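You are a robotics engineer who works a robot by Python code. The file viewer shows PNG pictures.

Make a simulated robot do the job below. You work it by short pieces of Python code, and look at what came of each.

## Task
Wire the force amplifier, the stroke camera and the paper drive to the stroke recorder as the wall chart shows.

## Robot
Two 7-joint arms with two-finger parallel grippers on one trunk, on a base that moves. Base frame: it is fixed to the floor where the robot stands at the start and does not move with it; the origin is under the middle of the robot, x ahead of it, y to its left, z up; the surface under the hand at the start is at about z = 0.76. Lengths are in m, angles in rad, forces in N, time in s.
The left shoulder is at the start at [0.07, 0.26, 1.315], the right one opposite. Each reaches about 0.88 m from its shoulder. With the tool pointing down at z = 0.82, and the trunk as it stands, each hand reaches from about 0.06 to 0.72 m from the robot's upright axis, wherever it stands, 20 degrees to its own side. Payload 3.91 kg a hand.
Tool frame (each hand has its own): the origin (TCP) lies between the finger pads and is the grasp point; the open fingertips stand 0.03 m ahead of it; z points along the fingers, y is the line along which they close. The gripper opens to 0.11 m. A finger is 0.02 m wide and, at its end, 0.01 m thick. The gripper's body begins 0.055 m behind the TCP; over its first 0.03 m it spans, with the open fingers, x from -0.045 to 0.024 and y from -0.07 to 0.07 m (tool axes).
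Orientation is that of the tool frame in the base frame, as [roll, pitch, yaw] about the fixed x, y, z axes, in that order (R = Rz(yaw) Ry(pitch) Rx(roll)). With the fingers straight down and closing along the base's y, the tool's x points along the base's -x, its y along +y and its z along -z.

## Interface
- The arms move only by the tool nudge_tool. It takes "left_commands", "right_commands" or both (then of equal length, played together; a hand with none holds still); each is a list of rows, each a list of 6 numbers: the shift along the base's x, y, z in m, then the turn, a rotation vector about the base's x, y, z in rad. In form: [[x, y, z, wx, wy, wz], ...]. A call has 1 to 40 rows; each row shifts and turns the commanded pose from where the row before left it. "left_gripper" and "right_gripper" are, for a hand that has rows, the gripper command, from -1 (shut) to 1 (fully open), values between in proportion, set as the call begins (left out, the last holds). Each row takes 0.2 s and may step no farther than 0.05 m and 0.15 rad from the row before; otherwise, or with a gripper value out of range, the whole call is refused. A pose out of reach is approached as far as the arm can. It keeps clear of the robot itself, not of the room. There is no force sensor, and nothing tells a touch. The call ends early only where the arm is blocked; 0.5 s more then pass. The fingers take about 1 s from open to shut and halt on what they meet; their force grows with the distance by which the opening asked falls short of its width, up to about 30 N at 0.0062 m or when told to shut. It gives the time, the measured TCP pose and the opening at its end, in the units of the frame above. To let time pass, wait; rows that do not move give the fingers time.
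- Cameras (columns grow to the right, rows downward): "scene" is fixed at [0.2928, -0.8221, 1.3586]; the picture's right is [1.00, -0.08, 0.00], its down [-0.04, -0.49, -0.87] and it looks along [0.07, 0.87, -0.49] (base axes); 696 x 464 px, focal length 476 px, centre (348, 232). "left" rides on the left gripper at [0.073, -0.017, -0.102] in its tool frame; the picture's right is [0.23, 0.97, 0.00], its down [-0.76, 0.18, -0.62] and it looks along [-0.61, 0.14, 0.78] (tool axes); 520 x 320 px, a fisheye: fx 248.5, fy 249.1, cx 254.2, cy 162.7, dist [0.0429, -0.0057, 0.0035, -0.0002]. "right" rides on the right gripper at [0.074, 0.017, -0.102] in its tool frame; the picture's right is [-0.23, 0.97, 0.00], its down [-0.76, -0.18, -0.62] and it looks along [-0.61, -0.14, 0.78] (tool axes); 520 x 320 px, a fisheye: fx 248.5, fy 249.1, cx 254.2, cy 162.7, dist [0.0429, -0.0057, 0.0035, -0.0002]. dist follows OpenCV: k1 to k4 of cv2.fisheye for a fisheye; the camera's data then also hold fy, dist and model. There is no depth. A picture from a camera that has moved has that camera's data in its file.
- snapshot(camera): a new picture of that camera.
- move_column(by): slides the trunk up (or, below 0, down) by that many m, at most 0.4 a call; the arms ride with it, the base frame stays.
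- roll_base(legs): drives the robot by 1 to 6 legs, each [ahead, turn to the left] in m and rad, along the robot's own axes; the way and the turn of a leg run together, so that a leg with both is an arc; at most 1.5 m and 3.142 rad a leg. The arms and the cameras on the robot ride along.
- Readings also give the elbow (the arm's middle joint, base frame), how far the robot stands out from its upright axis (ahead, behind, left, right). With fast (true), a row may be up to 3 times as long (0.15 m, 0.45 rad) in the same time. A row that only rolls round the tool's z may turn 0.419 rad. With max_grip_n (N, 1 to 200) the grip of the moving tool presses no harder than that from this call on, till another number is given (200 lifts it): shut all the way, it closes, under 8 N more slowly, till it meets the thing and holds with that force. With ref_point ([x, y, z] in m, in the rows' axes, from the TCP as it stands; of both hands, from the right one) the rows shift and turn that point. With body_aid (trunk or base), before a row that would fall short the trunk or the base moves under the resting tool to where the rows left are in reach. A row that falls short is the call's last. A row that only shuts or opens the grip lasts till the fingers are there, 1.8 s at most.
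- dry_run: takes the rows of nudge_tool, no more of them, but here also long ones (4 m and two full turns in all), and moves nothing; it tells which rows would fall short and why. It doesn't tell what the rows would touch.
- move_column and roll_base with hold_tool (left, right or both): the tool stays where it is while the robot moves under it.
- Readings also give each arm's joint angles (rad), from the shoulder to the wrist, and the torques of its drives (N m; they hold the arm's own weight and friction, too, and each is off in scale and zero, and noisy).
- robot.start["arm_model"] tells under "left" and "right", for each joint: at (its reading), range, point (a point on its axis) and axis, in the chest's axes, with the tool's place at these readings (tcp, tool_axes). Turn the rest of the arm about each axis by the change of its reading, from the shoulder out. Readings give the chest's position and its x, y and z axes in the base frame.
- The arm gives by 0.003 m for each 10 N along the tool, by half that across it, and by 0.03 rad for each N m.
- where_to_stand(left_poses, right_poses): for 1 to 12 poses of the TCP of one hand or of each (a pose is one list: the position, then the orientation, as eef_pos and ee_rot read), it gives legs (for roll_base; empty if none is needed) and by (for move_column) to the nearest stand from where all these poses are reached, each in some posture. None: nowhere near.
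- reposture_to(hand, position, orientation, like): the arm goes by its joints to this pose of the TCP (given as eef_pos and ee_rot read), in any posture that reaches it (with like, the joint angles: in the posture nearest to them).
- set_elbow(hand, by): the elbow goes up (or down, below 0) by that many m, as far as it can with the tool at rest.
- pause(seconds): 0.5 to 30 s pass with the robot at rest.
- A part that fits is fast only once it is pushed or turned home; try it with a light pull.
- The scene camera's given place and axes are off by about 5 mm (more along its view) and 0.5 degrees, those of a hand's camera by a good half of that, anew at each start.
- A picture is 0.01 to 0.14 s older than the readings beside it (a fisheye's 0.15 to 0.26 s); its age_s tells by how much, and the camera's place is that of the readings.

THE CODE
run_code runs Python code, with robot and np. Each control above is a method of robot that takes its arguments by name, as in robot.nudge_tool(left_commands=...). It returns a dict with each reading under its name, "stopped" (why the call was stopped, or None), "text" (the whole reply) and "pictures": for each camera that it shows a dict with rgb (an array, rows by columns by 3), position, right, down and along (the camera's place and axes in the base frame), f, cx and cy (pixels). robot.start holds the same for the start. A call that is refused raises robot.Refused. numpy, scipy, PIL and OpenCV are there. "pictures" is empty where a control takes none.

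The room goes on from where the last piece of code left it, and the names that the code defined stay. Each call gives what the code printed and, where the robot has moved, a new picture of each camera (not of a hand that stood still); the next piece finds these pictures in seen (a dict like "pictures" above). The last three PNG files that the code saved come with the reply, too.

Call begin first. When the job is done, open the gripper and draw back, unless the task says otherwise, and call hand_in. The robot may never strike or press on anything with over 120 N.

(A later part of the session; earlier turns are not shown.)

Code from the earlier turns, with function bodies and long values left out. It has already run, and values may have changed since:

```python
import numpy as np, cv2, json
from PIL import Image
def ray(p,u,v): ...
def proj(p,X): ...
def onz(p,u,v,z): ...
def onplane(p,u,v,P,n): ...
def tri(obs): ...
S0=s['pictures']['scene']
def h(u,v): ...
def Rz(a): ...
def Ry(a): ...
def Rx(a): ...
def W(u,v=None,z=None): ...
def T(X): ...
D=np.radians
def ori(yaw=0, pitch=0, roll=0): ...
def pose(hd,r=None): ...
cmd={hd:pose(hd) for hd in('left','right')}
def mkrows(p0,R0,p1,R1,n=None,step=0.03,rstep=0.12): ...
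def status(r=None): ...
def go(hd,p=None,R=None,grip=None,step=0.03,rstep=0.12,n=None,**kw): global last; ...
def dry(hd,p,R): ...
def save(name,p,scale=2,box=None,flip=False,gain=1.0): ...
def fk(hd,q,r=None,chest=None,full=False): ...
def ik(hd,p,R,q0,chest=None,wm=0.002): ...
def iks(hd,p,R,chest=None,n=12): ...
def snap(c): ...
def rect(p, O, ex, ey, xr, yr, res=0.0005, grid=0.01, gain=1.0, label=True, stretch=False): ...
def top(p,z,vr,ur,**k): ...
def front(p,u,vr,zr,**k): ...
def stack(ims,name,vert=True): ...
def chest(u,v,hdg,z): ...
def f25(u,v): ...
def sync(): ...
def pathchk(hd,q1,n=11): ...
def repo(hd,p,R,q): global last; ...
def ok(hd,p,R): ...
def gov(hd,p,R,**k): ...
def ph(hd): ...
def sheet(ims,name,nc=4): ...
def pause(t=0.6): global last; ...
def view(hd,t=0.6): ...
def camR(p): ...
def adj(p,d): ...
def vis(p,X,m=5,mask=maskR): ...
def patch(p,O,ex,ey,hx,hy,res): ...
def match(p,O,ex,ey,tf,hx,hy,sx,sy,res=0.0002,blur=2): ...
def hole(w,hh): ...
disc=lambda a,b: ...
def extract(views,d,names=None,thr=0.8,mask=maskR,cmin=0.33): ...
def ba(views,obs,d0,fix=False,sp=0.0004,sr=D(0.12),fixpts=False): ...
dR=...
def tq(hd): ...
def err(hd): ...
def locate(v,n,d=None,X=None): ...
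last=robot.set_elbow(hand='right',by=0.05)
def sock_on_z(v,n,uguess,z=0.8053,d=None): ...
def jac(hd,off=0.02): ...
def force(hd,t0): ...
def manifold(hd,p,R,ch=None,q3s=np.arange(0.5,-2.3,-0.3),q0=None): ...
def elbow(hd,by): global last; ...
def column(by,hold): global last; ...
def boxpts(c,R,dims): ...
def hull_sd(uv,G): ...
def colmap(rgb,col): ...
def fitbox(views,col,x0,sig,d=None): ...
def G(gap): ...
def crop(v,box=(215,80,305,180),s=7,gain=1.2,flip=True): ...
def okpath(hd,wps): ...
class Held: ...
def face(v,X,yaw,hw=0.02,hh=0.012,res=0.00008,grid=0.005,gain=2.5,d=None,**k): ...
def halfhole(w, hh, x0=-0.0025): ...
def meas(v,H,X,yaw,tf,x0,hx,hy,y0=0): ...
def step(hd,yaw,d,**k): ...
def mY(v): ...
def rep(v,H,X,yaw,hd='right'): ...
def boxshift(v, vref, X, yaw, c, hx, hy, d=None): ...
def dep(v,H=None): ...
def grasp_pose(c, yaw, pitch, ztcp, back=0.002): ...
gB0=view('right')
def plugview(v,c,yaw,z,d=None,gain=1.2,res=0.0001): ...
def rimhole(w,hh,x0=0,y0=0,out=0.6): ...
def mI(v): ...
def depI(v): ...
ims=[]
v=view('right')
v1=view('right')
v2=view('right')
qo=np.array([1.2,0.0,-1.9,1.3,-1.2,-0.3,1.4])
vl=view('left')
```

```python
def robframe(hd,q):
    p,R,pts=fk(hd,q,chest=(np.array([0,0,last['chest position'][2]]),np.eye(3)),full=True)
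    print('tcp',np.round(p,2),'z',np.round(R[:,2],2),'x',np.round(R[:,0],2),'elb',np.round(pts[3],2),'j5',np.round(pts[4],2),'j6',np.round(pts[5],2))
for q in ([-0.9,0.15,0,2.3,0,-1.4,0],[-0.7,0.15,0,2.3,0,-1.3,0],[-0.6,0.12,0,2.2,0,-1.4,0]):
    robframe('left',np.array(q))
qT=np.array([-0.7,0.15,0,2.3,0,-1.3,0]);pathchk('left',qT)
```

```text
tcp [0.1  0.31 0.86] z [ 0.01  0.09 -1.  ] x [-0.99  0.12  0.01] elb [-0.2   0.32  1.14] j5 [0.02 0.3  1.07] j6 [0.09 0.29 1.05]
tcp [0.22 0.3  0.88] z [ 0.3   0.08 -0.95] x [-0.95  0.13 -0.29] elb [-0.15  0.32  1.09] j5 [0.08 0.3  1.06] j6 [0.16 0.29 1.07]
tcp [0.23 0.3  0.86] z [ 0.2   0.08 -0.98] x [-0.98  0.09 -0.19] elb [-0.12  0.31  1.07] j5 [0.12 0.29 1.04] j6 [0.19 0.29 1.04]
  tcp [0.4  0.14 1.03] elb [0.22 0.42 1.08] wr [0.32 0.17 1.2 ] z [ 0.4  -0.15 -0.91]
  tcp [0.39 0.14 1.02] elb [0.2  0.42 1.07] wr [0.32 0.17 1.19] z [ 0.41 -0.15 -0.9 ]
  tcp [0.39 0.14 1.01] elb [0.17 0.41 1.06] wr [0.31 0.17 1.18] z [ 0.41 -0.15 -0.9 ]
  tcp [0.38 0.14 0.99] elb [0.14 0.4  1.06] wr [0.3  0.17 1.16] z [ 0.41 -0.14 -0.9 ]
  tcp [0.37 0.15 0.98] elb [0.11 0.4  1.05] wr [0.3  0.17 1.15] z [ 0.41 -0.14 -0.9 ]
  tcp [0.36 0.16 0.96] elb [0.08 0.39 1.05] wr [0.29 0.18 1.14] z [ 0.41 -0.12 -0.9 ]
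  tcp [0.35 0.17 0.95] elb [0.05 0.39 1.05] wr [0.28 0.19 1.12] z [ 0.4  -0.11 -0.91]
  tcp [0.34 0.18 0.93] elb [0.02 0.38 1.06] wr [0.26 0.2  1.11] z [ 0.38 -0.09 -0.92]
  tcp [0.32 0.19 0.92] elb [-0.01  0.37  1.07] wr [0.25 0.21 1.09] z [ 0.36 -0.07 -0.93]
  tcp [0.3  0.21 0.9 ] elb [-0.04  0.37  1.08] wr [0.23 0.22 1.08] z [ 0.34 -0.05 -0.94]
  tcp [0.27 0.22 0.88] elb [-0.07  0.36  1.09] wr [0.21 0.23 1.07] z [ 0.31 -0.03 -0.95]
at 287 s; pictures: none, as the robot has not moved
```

```python
S1=snap('scene')
print([T(onz(S0,u,v,0)) for u,v in((77,421),(102,414),(5,272))])
sheet([Image.fromarray(np.clip(S0['rgb'][:,:260].astype(float)*3.5,0,255).astype(np.uint8)).resize((520,928)),Image.fromarray(np.clip(S1['rgb'][:,:260].astype(float)*3.5,0,255).astype(np.uint8)).resize((520,928))],'a.png',2)
```

```text
[array([-0.3936,  0.512 ,  0.    ]), array([-0.3158,  0.5085,  0.    ]), array([-0.7609,  1.6716,  0.    ])]
at 287 s; pictures: a.png
```

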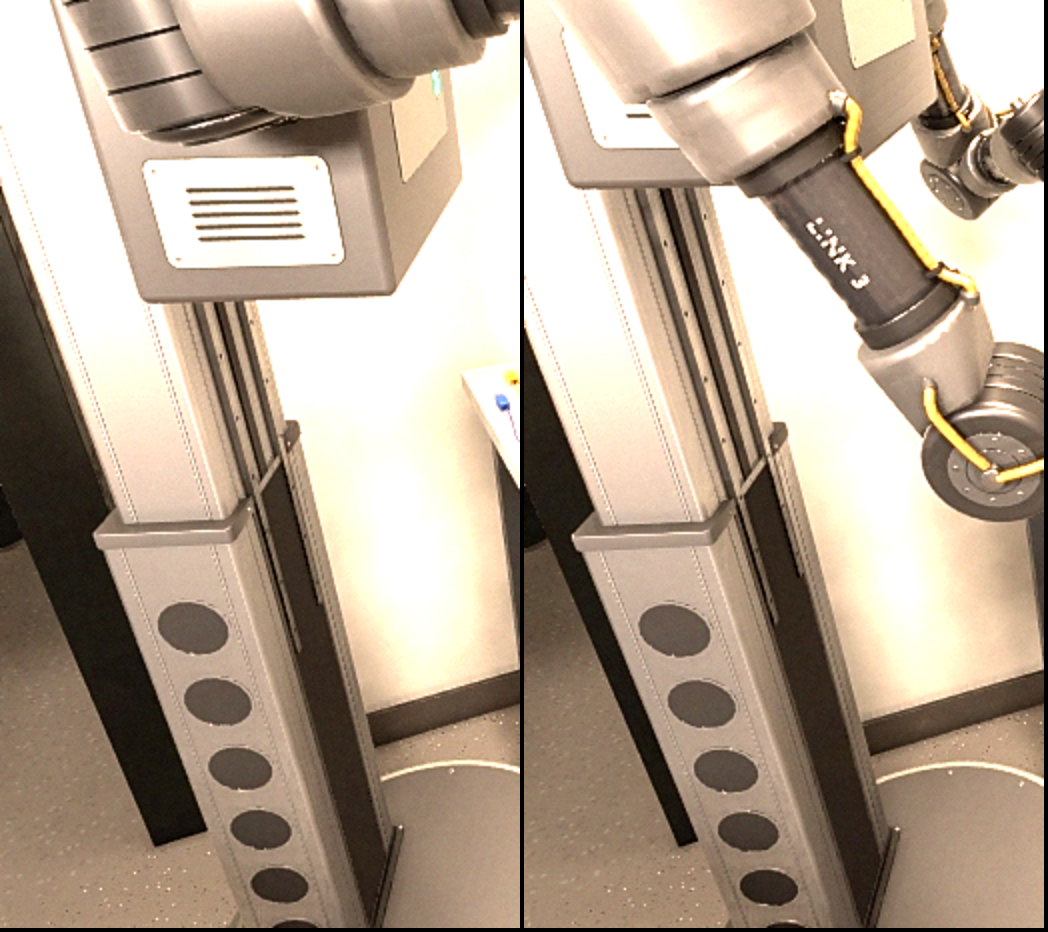

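```python
qT=np.array([-0.62,0.12,0,2.3,0,-1.3,0]);robframe('left',qT)
p,R=fk('left',qT);repo('left',T(p),R,qT);print(last['stands out'])
wps=[([0.37,-0.44,0.98],ori(-20,22))]
print(okpath('right',wps))
```

```text
tcp [0.26 0.3  0.9 ] z [ 0.37  0.06 -0.93] x [-0.93  0.1  -0.37] elb [-0.12  0.31  1.07] j5 [0.11 0.29 1.06] j6 [0.19 0.28 1.07]
left T [0.3081 0.2036 0.8962] ypr [-26.2  21.3   6.1] gap 0.1099 err mm [ 0.3  0.8 -0.7] q [-0.62, 0.141, -0.028, 2.3, 0.049, -1.302, -0.014] elb [-0.0438  0.3473  1.0706]
right T [ 0.4192 -0.3619  0.9277] ypr [-0.1 10.1  0. ] gap 0.0598 err mm [-0.8 -1.9 -2.3] q [0.339, -0.106, 0.059, 1.552, -0.36, -1.73, -0.028] elb [ 0.0976 -0.2738  1.049 ]
[0.592, 0.284, 0.369, 0.323]
True
at 290 s; pictures: scene, left
```

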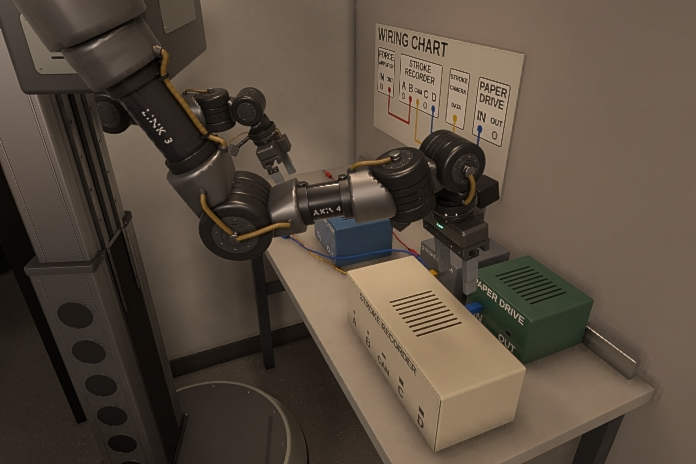

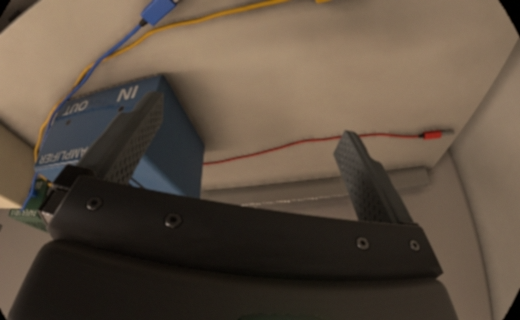

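```python
vl=view('left');top(vl,0.767,(-0.1,0.4),(0.2,0.45),res=0.0004,grid=0.02,gain=1.6).save('a.png')
go('right',*wps[0]);ph('right')
pt=[0.32,-0.43,1.0];Rt=ori(25,10)
q,e,m=ik('right',W(pt),Rt,np.array([1.3,0.7,-1.9,1.7,-1.1,-0.2,1.9]));print(q,e,m);pathchk('right',q)
```

```text
right [ 0.3673 -0.4437  0.9796] [0.229, -0.073, 0.225, 1.866, -0.269, -1.7, 0.037] elb [ 0.06 -0.27  1.03]
[ 1.4184  0.8209 -1.8443  1.8693 -1.0558 -0.2485  1.7718] 8.129590729228284e-06 0.41029901240663724
  tcp [ 0.37 -0.44  0.98] elb [ 0.05 -0.28  1.03] wr [ 0.3  -0.42  1.16] z [ 0.36 -0.13 -0.93]
  tcp [ 0.45 -0.43  1.06] elb [ 0.09 -0.32  1.05] wr [ 0.34 -0.39  1.21] z [ 0.57 -0.22 -0.79]
  tcp [ 0.51 -0.39  1.13] elb [ 0.11 -0.36  1.07] wr [ 0.36 -0.35  1.25] z [ 0.74 -0.22 -0.63]
  tcp [ 0.54 -0.34  1.17] elb [ 0.13 -0.39  1.1 ] wr [ 0.38 -0.31  1.27] z [ 0.86 -0.13 -0.5 ]
  tcp [ 0.55 -0.29  1.19] elb [ 0.15 -0.43  1.13] wr [ 0.38 -0.29  1.27] z [ 0.9   0.   -0.43]
  tcp [ 0.54 -0.25  1.18] elb [ 0.16 -0.46  1.17] wr [ 0.38 -0.28  1.26] z [ 0.89  0.13 -0.44]
  tcp [ 0.52 -0.24  1.15] elb [ 0.16 -0.49  1.2 ] wr [ 0.37 -0.28  1.25] z [ 0.82  0.23 -0.53]
  tcp [ 0.49 -0.26  1.1 ] elb [ 0.16 -0.52  1.24] wr [ 0.36 -0.31  1.23] z [ 0.71  0.26 -0.66]
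  tcp [ 0.45 -0.3   1.06] elb [ 0.15 -0.55  1.28] wr [ 0.34 -0.34  1.21] z [ 0.55  0.22 -0.8 ]
  tcp [ 0.39 -0.36  1.02] elb [ 0.13 -0.57  1.31] wr [ 0.32 -0.39  1.2 ] z [ 0.37  0.15 -0.92]
  tcp [ 0.32 -0.43  1.  ] elb [ 0.11 -0.59  1.34] wr [ 0.29 -0.44  1.19] z [ 0.16  0.07 -0.98]
at 291 s; pictures: scene, right, a.png
```

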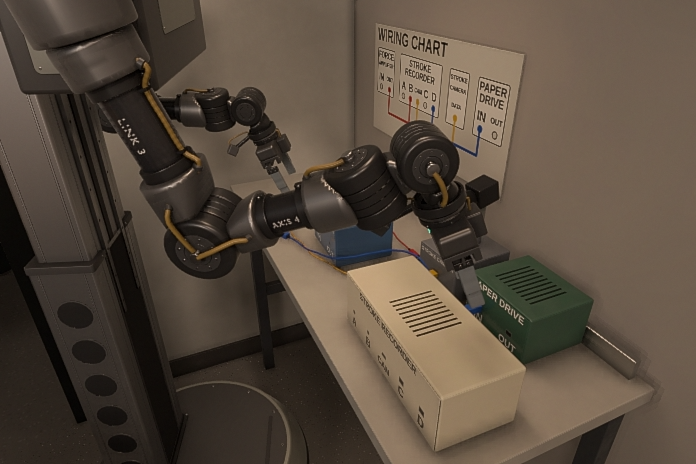

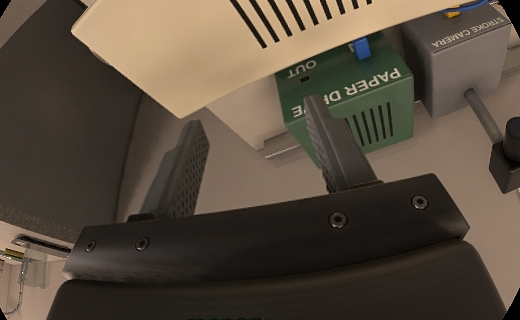

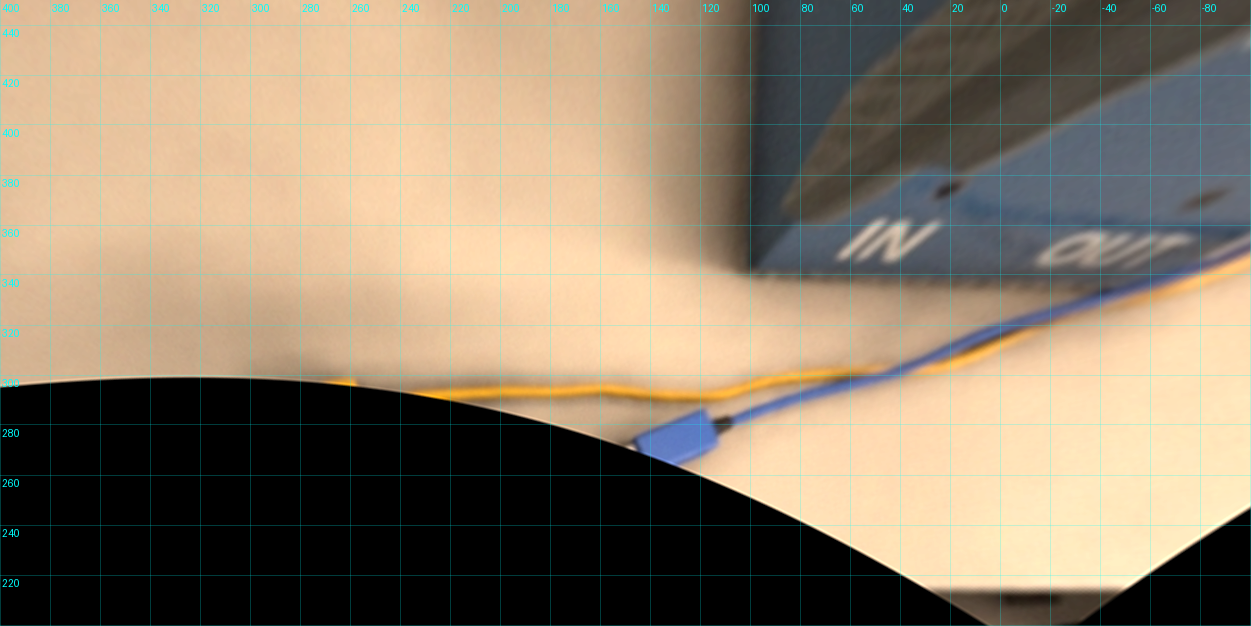

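```python
pt=[0.49,-0.42,0.93]
assert ok('right',pt,ori(0,0))
go('right',pt,ori(0,0));ph('right')
elbow('right',0.25)
```

```text
right [ 0.4884 -0.4227  0.9292] [0.691, -0.021, 0.019, 0.967, -0.302, -1.667, -0.047] elb [ 0.19 -0.34  1.12]
right [ 0.4888 -0.4231  0.9289] [1.157, 0.143, -1.112, 0.389, -1.302, -0.501, 1.306] elb [ 0.26 -0.4   1.26]
at 296 s; pictures: scene, right
```

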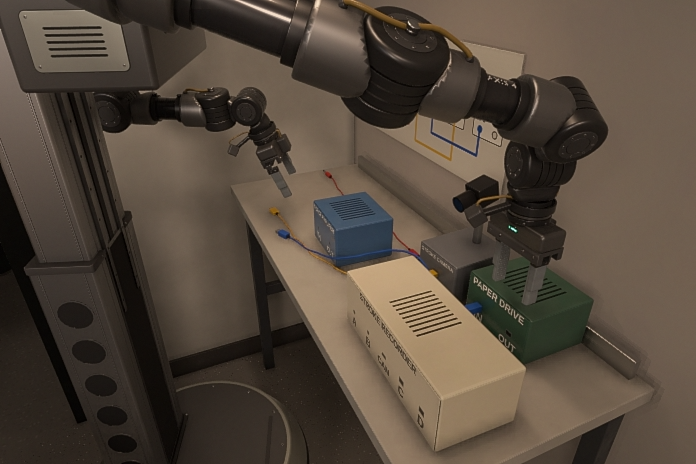

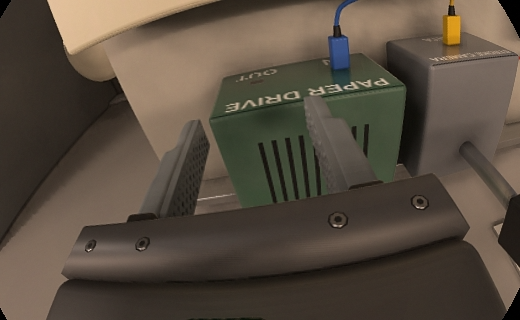

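```python
go('right',[0.43,-0.42,0.94],ori(15,0));elbow('right',0.08)
assert ok('right',[0.29,-0.29,0.96],ori(35,0))
go('right',[0.29,-0.29,0.96],ori(35,0));ph('right');print(last['stands out'])
def turn(a,hold=None):
    global last
    last=robot.roll_base(legs=[[0,float(D(a))]],**({'hold_tool':hold} if hold else {}));print(last['stopped']);pause(0.6);sync();print(last['robot x, y, heading']);ph('left');ph('right')
turn(45)
```

```text
right [ 0.4293 -0.4189  0.9402] [1.391, 0.386, -1.969, 1.187, -1.08, 0.014, 1.789] elb [ 0.23 -0.49  1.31]
right [ 0.2892 -0.2905  0.9587] [1.388, 0.426, -1.977, 1.957, -1.175, -0.335, 2.112] elb [ 0.23 -0.49  1.32]
[0.488, 0.284, 0.369, 0.462]
None
[-0.0372, 0.0024, 0.789]
left [0.0726 0.389  0.8956] [-0.62, 0.147, -0.003, 2.302, -0.049, -1.304, 0.073] elb [-0.28  0.25  1.07]
right [0.4095 0.0286 0.9574] [1.386, 0.426, -1.977, 1.953, -1.175, -0.332, 2.108] elb [ 0.51 -0.16  1.32]
at 304 s; pictures: scene, right, left
```

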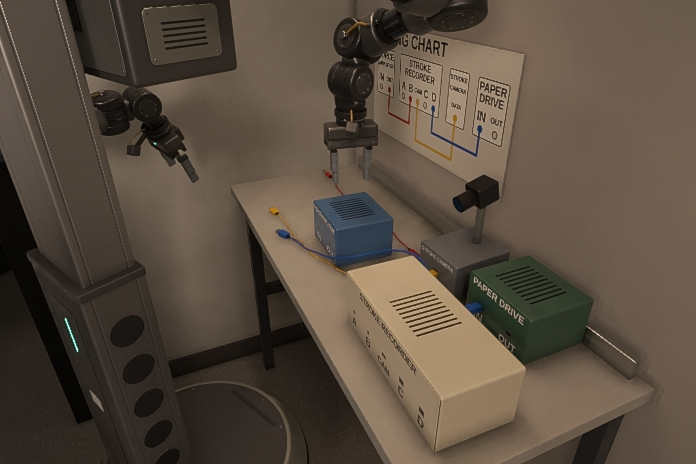

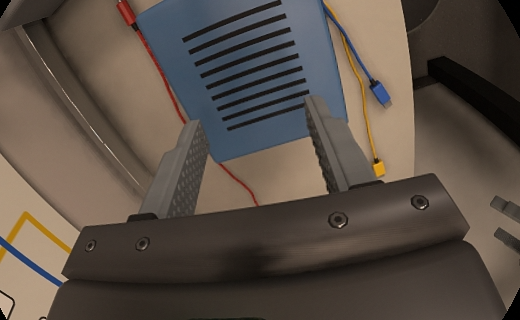

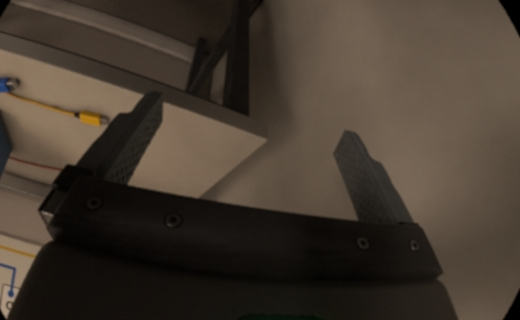

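```python
wps=[([0.29,0.10,0.92],ori(105,5)),([0.27,0.135,0.84],ori(112,5))]
assert okpath('right',wps+[([0.27,0.135,0.792],ori(112,5))])
for p,R in wps: go('right',p,R,step=0.025)
v=view('right');ph('right')
top(adj(v,dR),0.774,(0.07,0.2),(0.23,0.32),res=0.00015,grid=0.01).save('a.png')
```

```text
right [0.2704 0.1353 0.8426] [1.103, 0.031, -2.084, 1.658, -0.981, -0.522, 1.628] elb [ 0.43 -0.04  1.21]
at 308 s; pictures: scene, right, a.png
```

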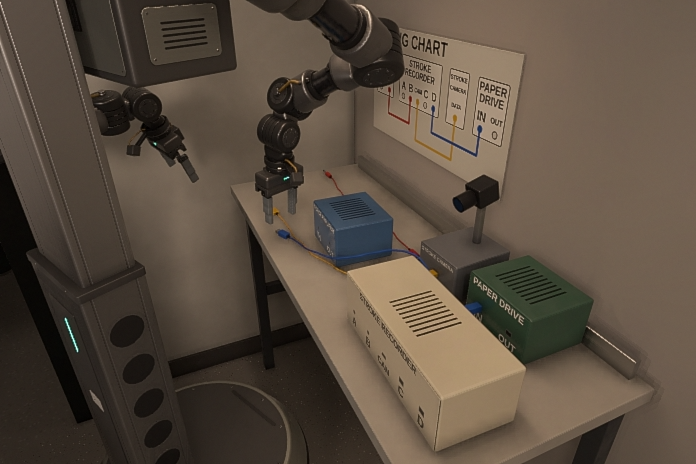

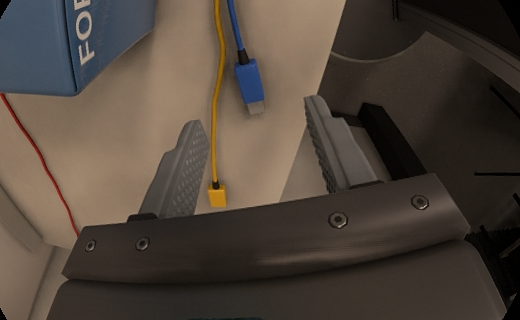

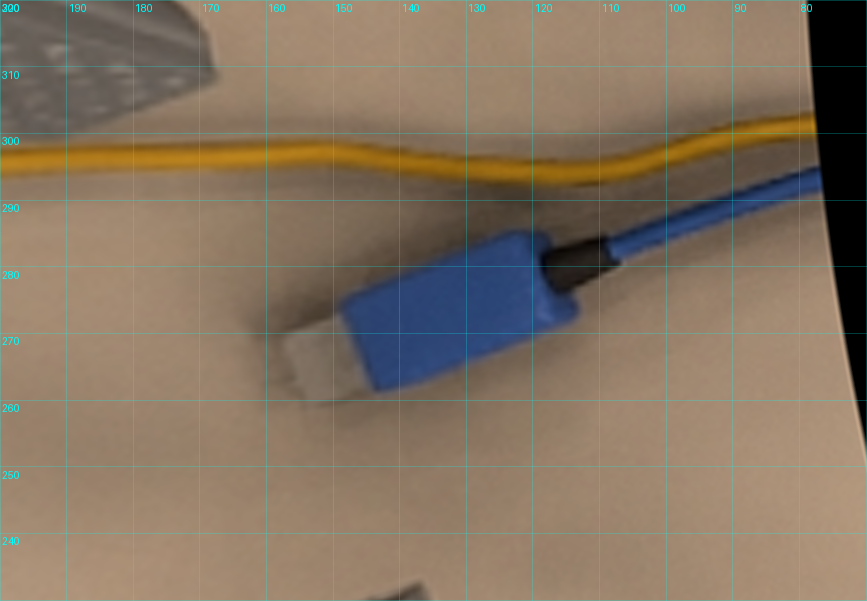

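```python
cB=np.array([0.2735,0.1325,0.767]);yw=110.6
gp,gR=grasp_pose(cB,yw,8,0.7925);fw=Rz(D(yw))[:,0]
go('right',gp+fw*0.024+[0,0,0.022],gR,grip=G(0.028),step=0.01)
v=view('right');e=err('right')[0]/1000;print(e)
go('right',gp+fw*0.024-e*[1,1,0.5],gR,step=0.005)
v1=view('right');print(T(pose('right')[0])-gp-fw*0.024)
sheet([crop(w,box=(180,40,330,200),s=4) for w in(v,v1)],'a.png',2)
```

```text
[0.001  0.0006 0.0016]
[-0.0003  0.0006  0.0009]
at 312 s; pictures: scene, right, a.png
```

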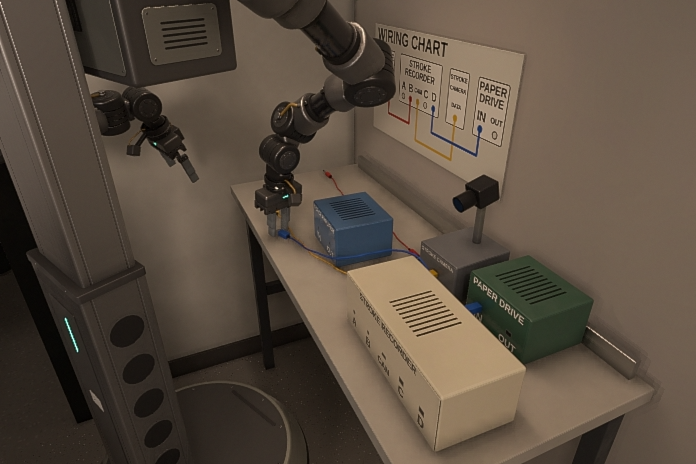

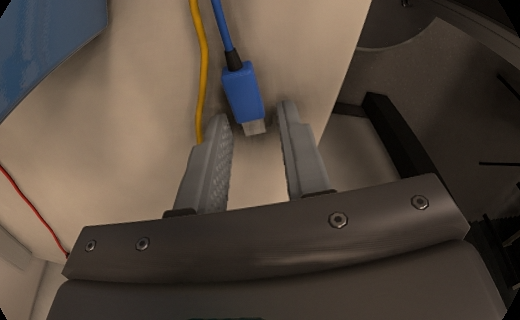

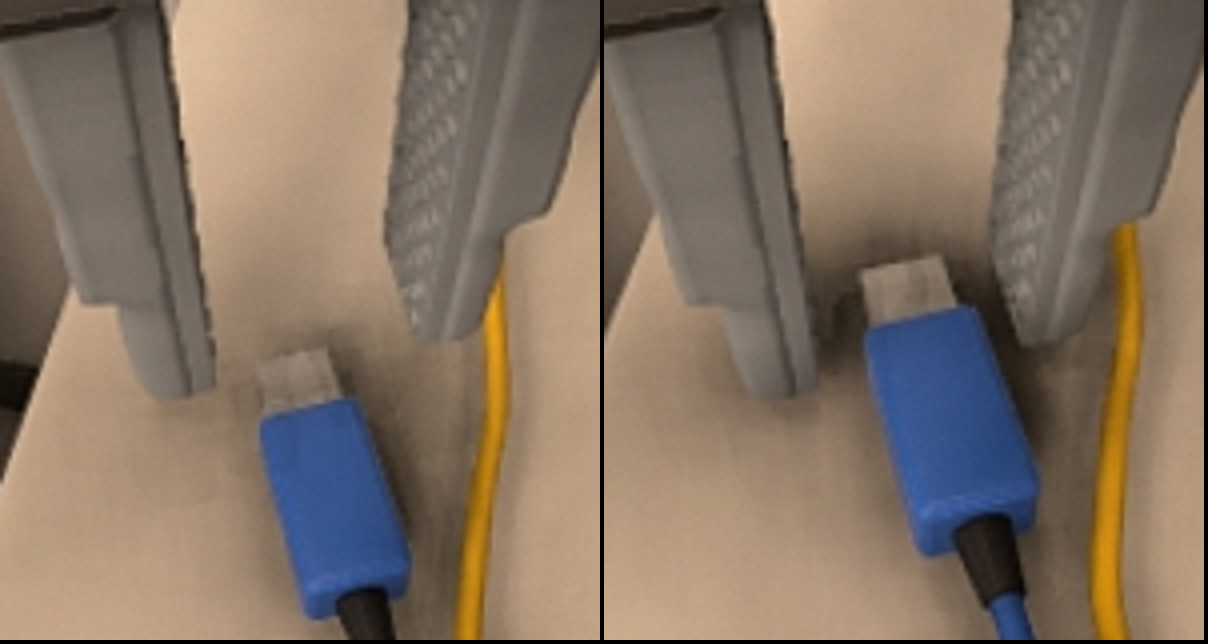

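```python
step('right',yw,[0,0,-0.001])
step('right',yw,[-0.0245,0,0],step=0.004)
v=view('right');print(T(pose('right')[0])-gp,T(pose('right')[0]))
stack([crop(v,s=6),plugview(v,cB,yw,0.774)],'a.png',False)
```

```text
[-0.0012 -0.0005 -0.0009] [0.2743 0.1267 0.7916]
at 315 s; pictures: scene, right, a.png
```

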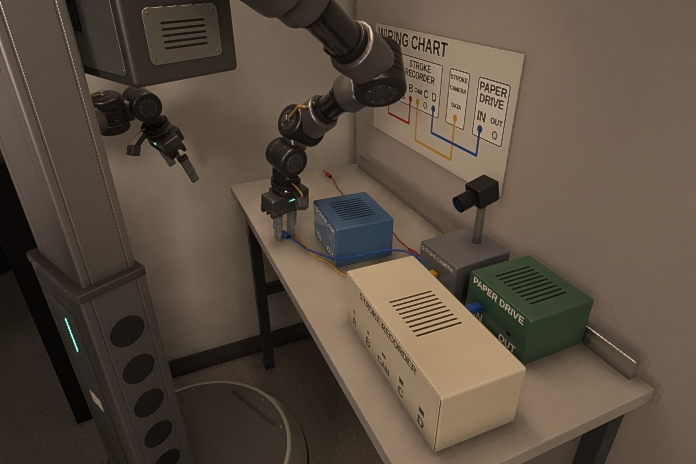

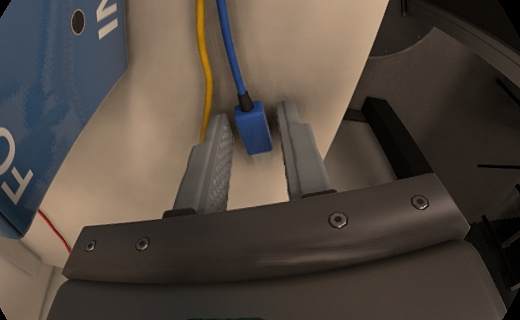

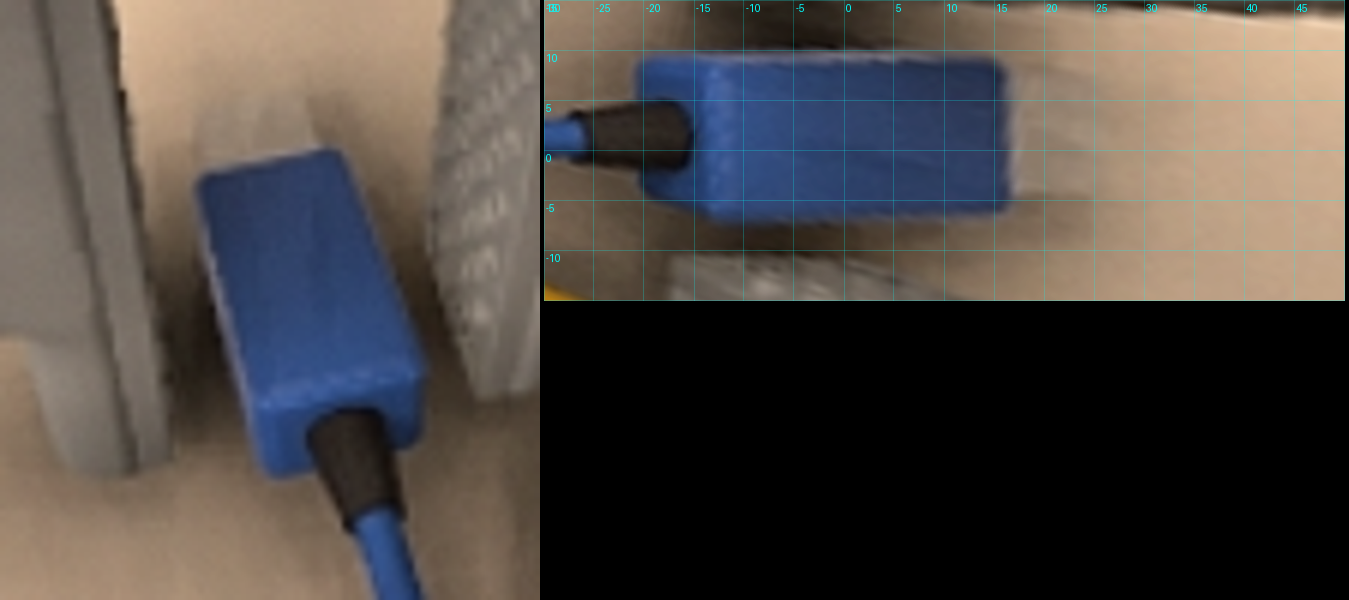

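```python
go('right',grip=G(0.018),n=3)
go('right',grip=-1,n=4)
gB2=view('right');print(T(pose('right')[0]),last['right_finger_gap'])
yw2=np.degrees(np.arctan2(*(-T(gB2['tR'][:,0]))[1::-1]));print(yw2)
stack([plugview(gB2,cB,yw2,0.774),plugview(gB2,cB,yw2,0.7715)],'b.png')
go('right',T(cmd['right'][0])+[0.003,-0.008,0.04],step=0.008)
assert ok('right',[0.31,0.07,0.94],ori(98,8))
go('right',[0.31,0.07,0.94],ori(98,8),step=0.015)
gB3=view('right');print(last['right_finger_gap'])
sheet([crop(gB0,s=5),crop(gB2,s=5),crop(gB3,s=5)],'a.png',3)
```

```text
[0.2743 0.127  0.7914] 0.0149
110.7829253982623
0.0149
at 322 s; pictures: scene, right, b.png, a.png
```

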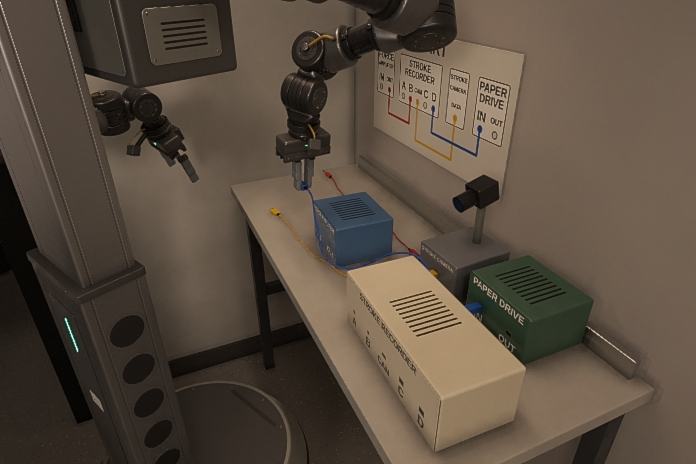

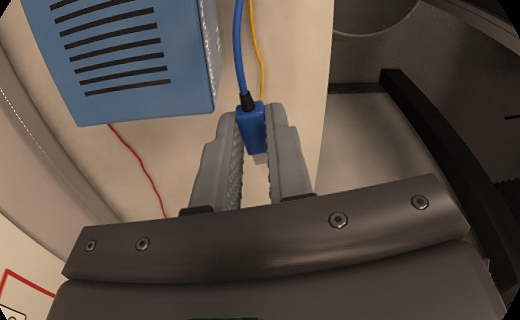

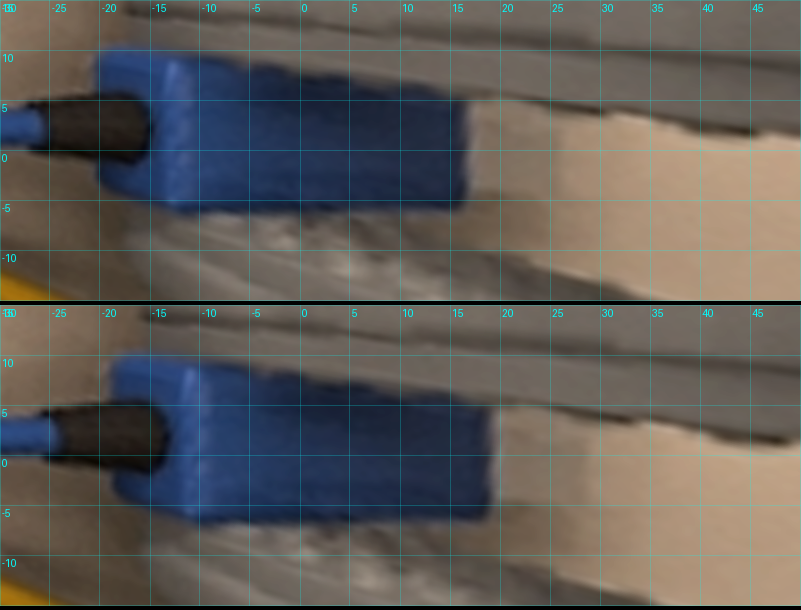

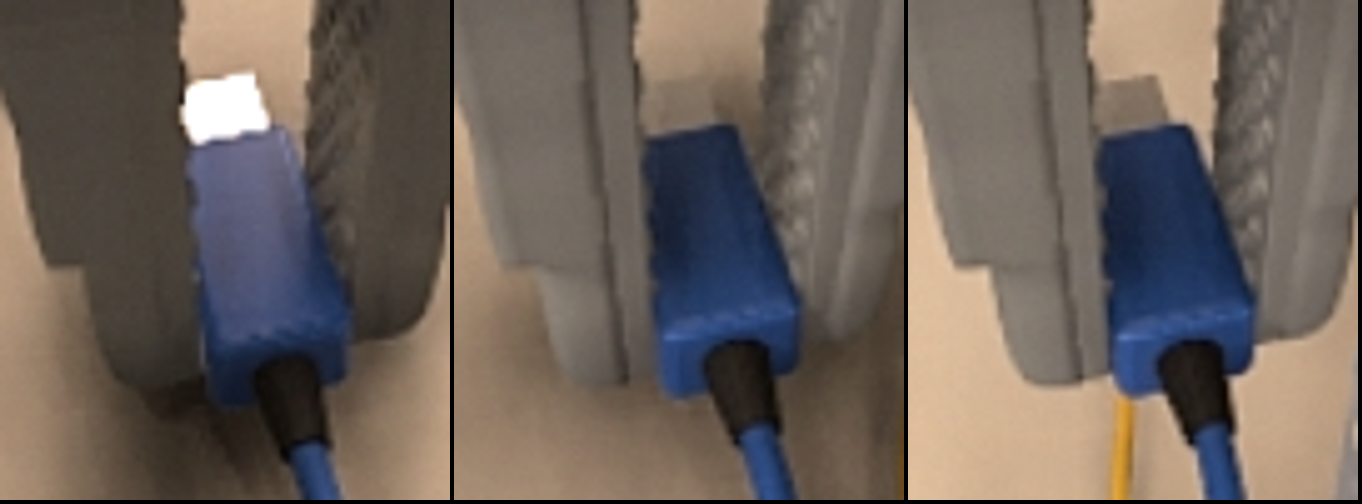

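```python
F_=Rz(D(yw2));HB2=Held(gB2,cB+F_@[0.0288,0.0014,0],F_);print((HB2.at(gB2)[0]-T(gB2['tp']))@F_)
go('right',[0.33,0.05,0.99],ori(98,8),step=0.015)
turn(-25)
S1=snap('scene');save('b.png',S1,3,box=(220,110,600,400),gain=1.6)
```

```text
[ 0.0343  0.0001 -0.0244]
None
[-0.041, -0.0011, 0.35]
left [0.2228 0.3092 0.8972] [-0.62, 0.148, -0.017, 2.302, -0.005, -1.304, 0.038] elb [-0.16  0.33  1.07]
right [ 0.3106 -0.1085  0.9915] [1.407, 0.354, -1.981, 2.225, -1.148, -0.476, 2.087] elb [ 0.39 -0.35  1.33]
at 326 s; pictures: scene, right, left, b.png
```

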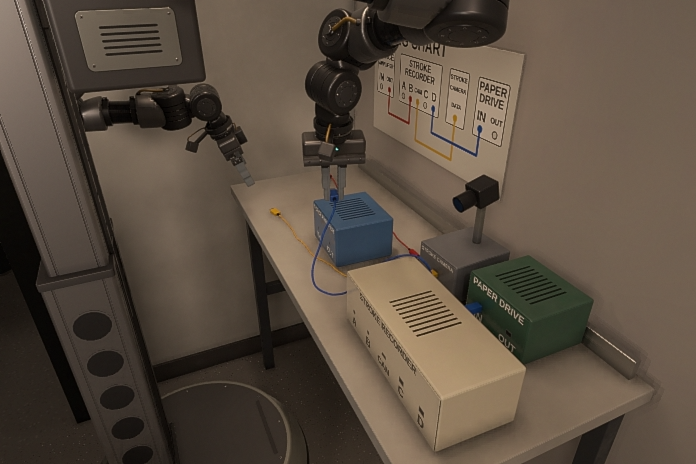

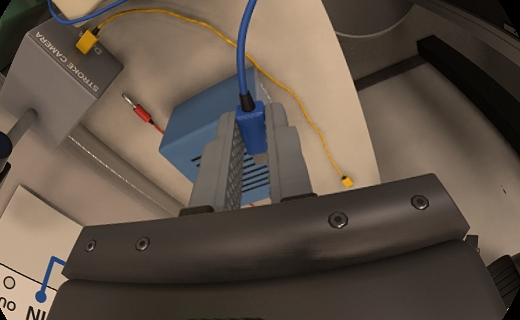

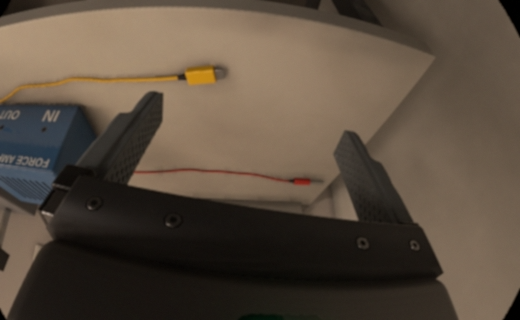

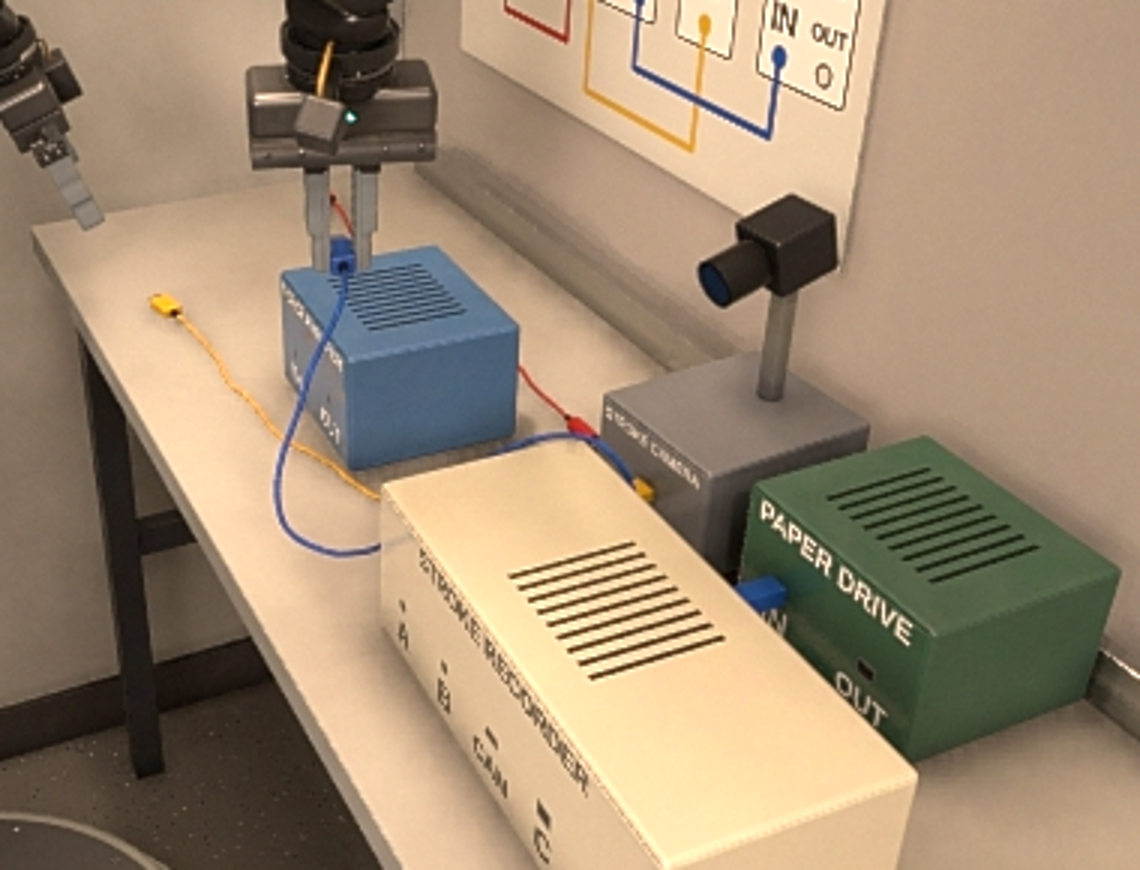

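```python
wps=[([0.39,-0.2,1.12],ori(65,5)),([0.39,-0.33,1.17],ori(45,5)),([0.36,-0.45,1.15],ori(25,5))]
assert okpath('right',wps)
t0=tq('right');ims=[]
for p,R in wps:
    go('right',p,R,step=0.015,rstep=0.08);pause(0.5);ph('right');S1=snap('scene');ims.append(crop(S1,box=(280,60,600,400),s=2,gain=1.6,flip=False))
sheet(ims[1:],'a.png',2)
```

```text
right [ 0.3895 -0.2003  1.1194] [1.749, 0.63, -1.88, 2.229, -1.246, -0.044, 2.009] elb [ 0.36 -0.45  1.44]
right [ 0.3888 -0.3301  1.1697] [2.014, 0.969, -2.046, 2.238, -1.26, 0.096, 2.016] elb [ 0.25 -0.54  1.49]
right [ 0.3592 -0.4496  1.151 ] [2.032, 1.295, -2.07, 2.15, -1.386, 0.04, 1.963] elb [ 0.16 -0.6   1.44]
at 335 s; pictures: scene, right, a.png
```

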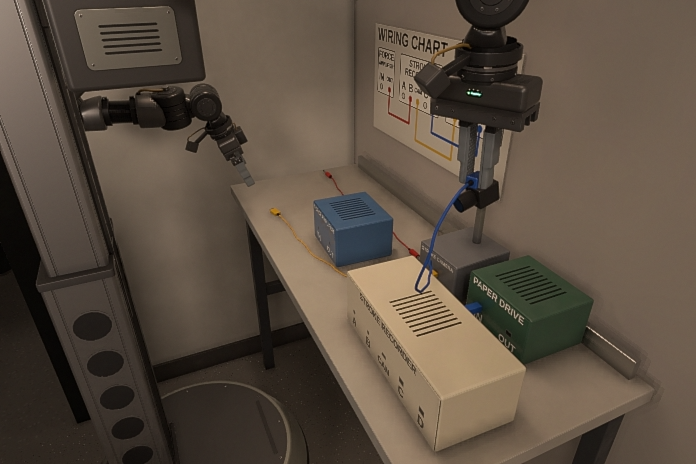

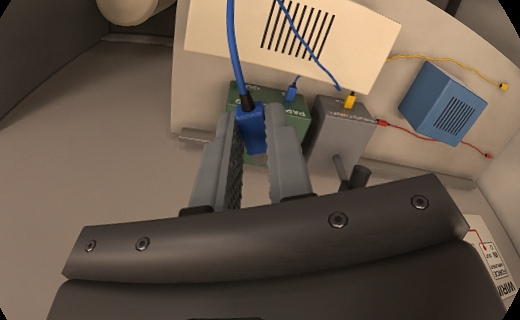

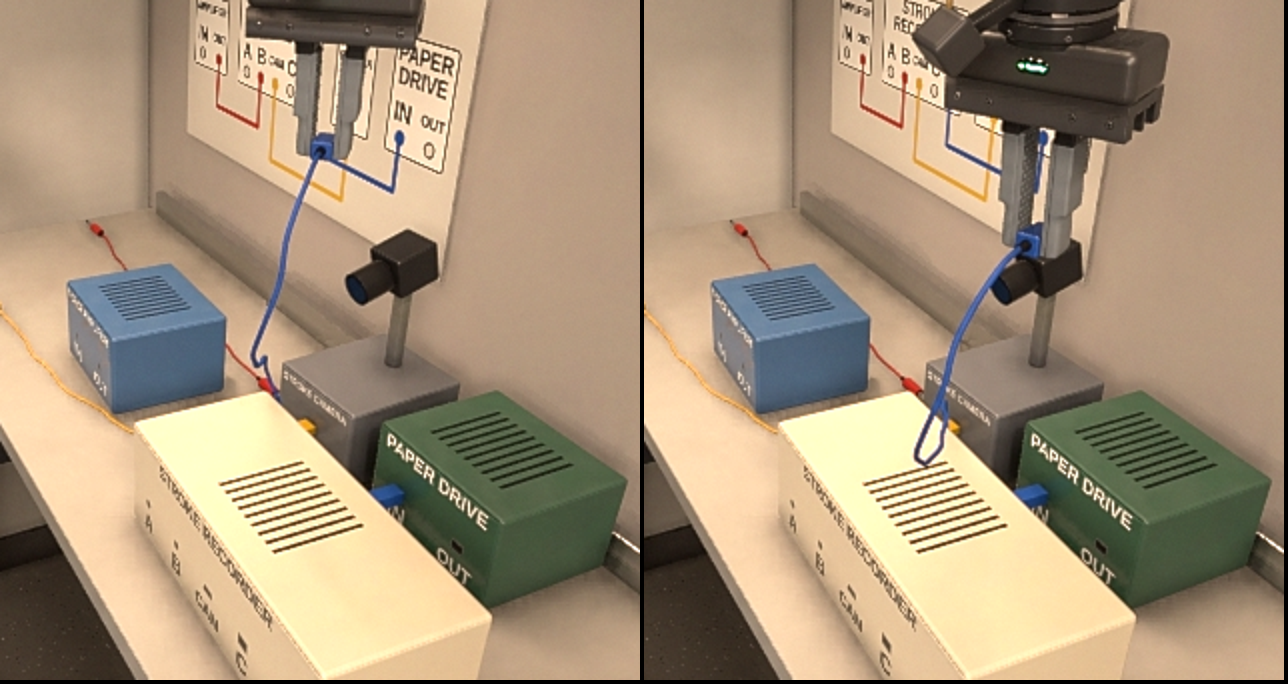

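```python
wps=[([0.27,-0.50,1.06],ori(12,8)),([0.21,-0.50,0.95],ori(0,8)),([0.205,-0.50,0.87],ori(-2,8))]
assert okpath('right',wps+[([0.21,-0.5,0.83],ori(-2,8)),([0.26,-0.5,0.83],ori(-2,8))])
ims=[]
for p,R in wps:
    go('right',p,R,step=0.015,rstep=0.08);pause(0.5);ph('right');S1=snap('scene');ims.append(crop(S1,box=(240,200,560,464),s=2,gain=1.6,flip=False))
sheet(ims[1:],'a.png',2)
v=view('right')
```

```text
right [ 0.2685 -0.5002  1.0616] [1.859, 1.639, -2.145, 2.22, -1.218, -0.237, 1.899] elb [ 0.04 -0.63  1.38]
right [ 0.2088 -0.5002  0.9516] [1.555, 1.599, -2.433, 2.128, -0.627, -0.464, 1.859] elb [ 0.04 -0.63  1.37]
right [ 0.2029 -0.501   0.871 ] [1.014, 1.401, -2.203, 1.929, -0.281, -0.461, 1.834] elb [ 0.1  -0.62  1.33]
at 344 s; pictures: scene, right, a.png
```

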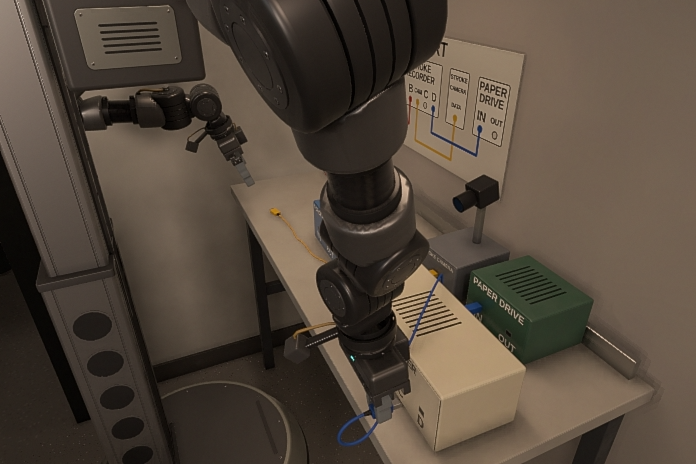

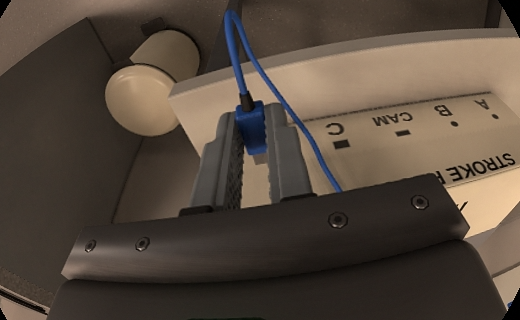

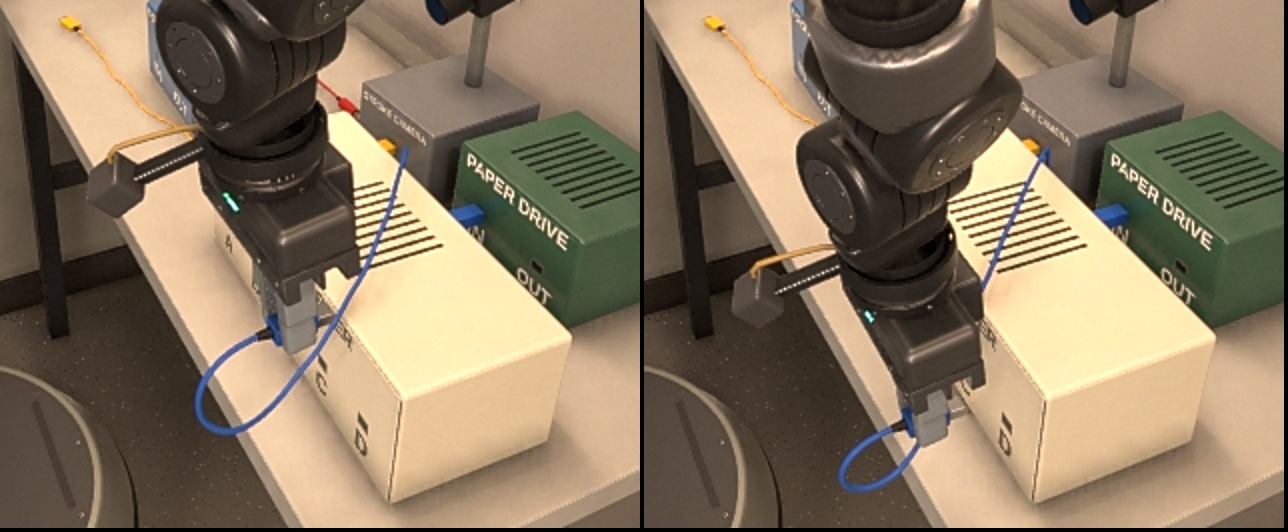

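```python
YR=-1.7;FR=Rz(D(YR));XDD=np.array([0.2762,-0.5010,0.8053])
def tcp_for(H,g,X,yaw,stand):
    Fg=Rz(np.arctan2(*(-T(g['tR'][:,0]))[1::-1]));off=(H.at(g)[0]-T(g['tp']))@Fg
    return X-Rz(D(yaw))@(off+[stand,0,0])
go('right',tcp_for(HB2,gB2,XDD,YR,0.03),ori(YR,8),step=0.008)
go('right',tcp_for(HB2,gB2,XDD,YR,0.013),ori(YR,8),step=0.005)
v=view('right');t0=tq('right');rep(v,HB2,XDD,YR);print(HB2.at(v)[1])
stack([crop(v,box=(215,90,305,200),gain=1.6,s=6),face(v,XDD,YR,gain=1.6)],'a.png',False)
face(v,XDD+FR@[0,0.04,0],YR,0.1,0.05,0.00018,0.01,1.6).save('b.png')
```

```text
to socket [15.12  2.1   1.23] F [0. 0. 0.] err [-0.9 -0.1  0.4] [-0.15 -0.02  0.16]
[[ 0.9996  0.0279  0.004 ]
 [-0.0279  0.9996  0.0025]
 [-0.0039 -0.0026  1.    ]]
at 347 s; pictures: scene, right, a.png, b.png
```

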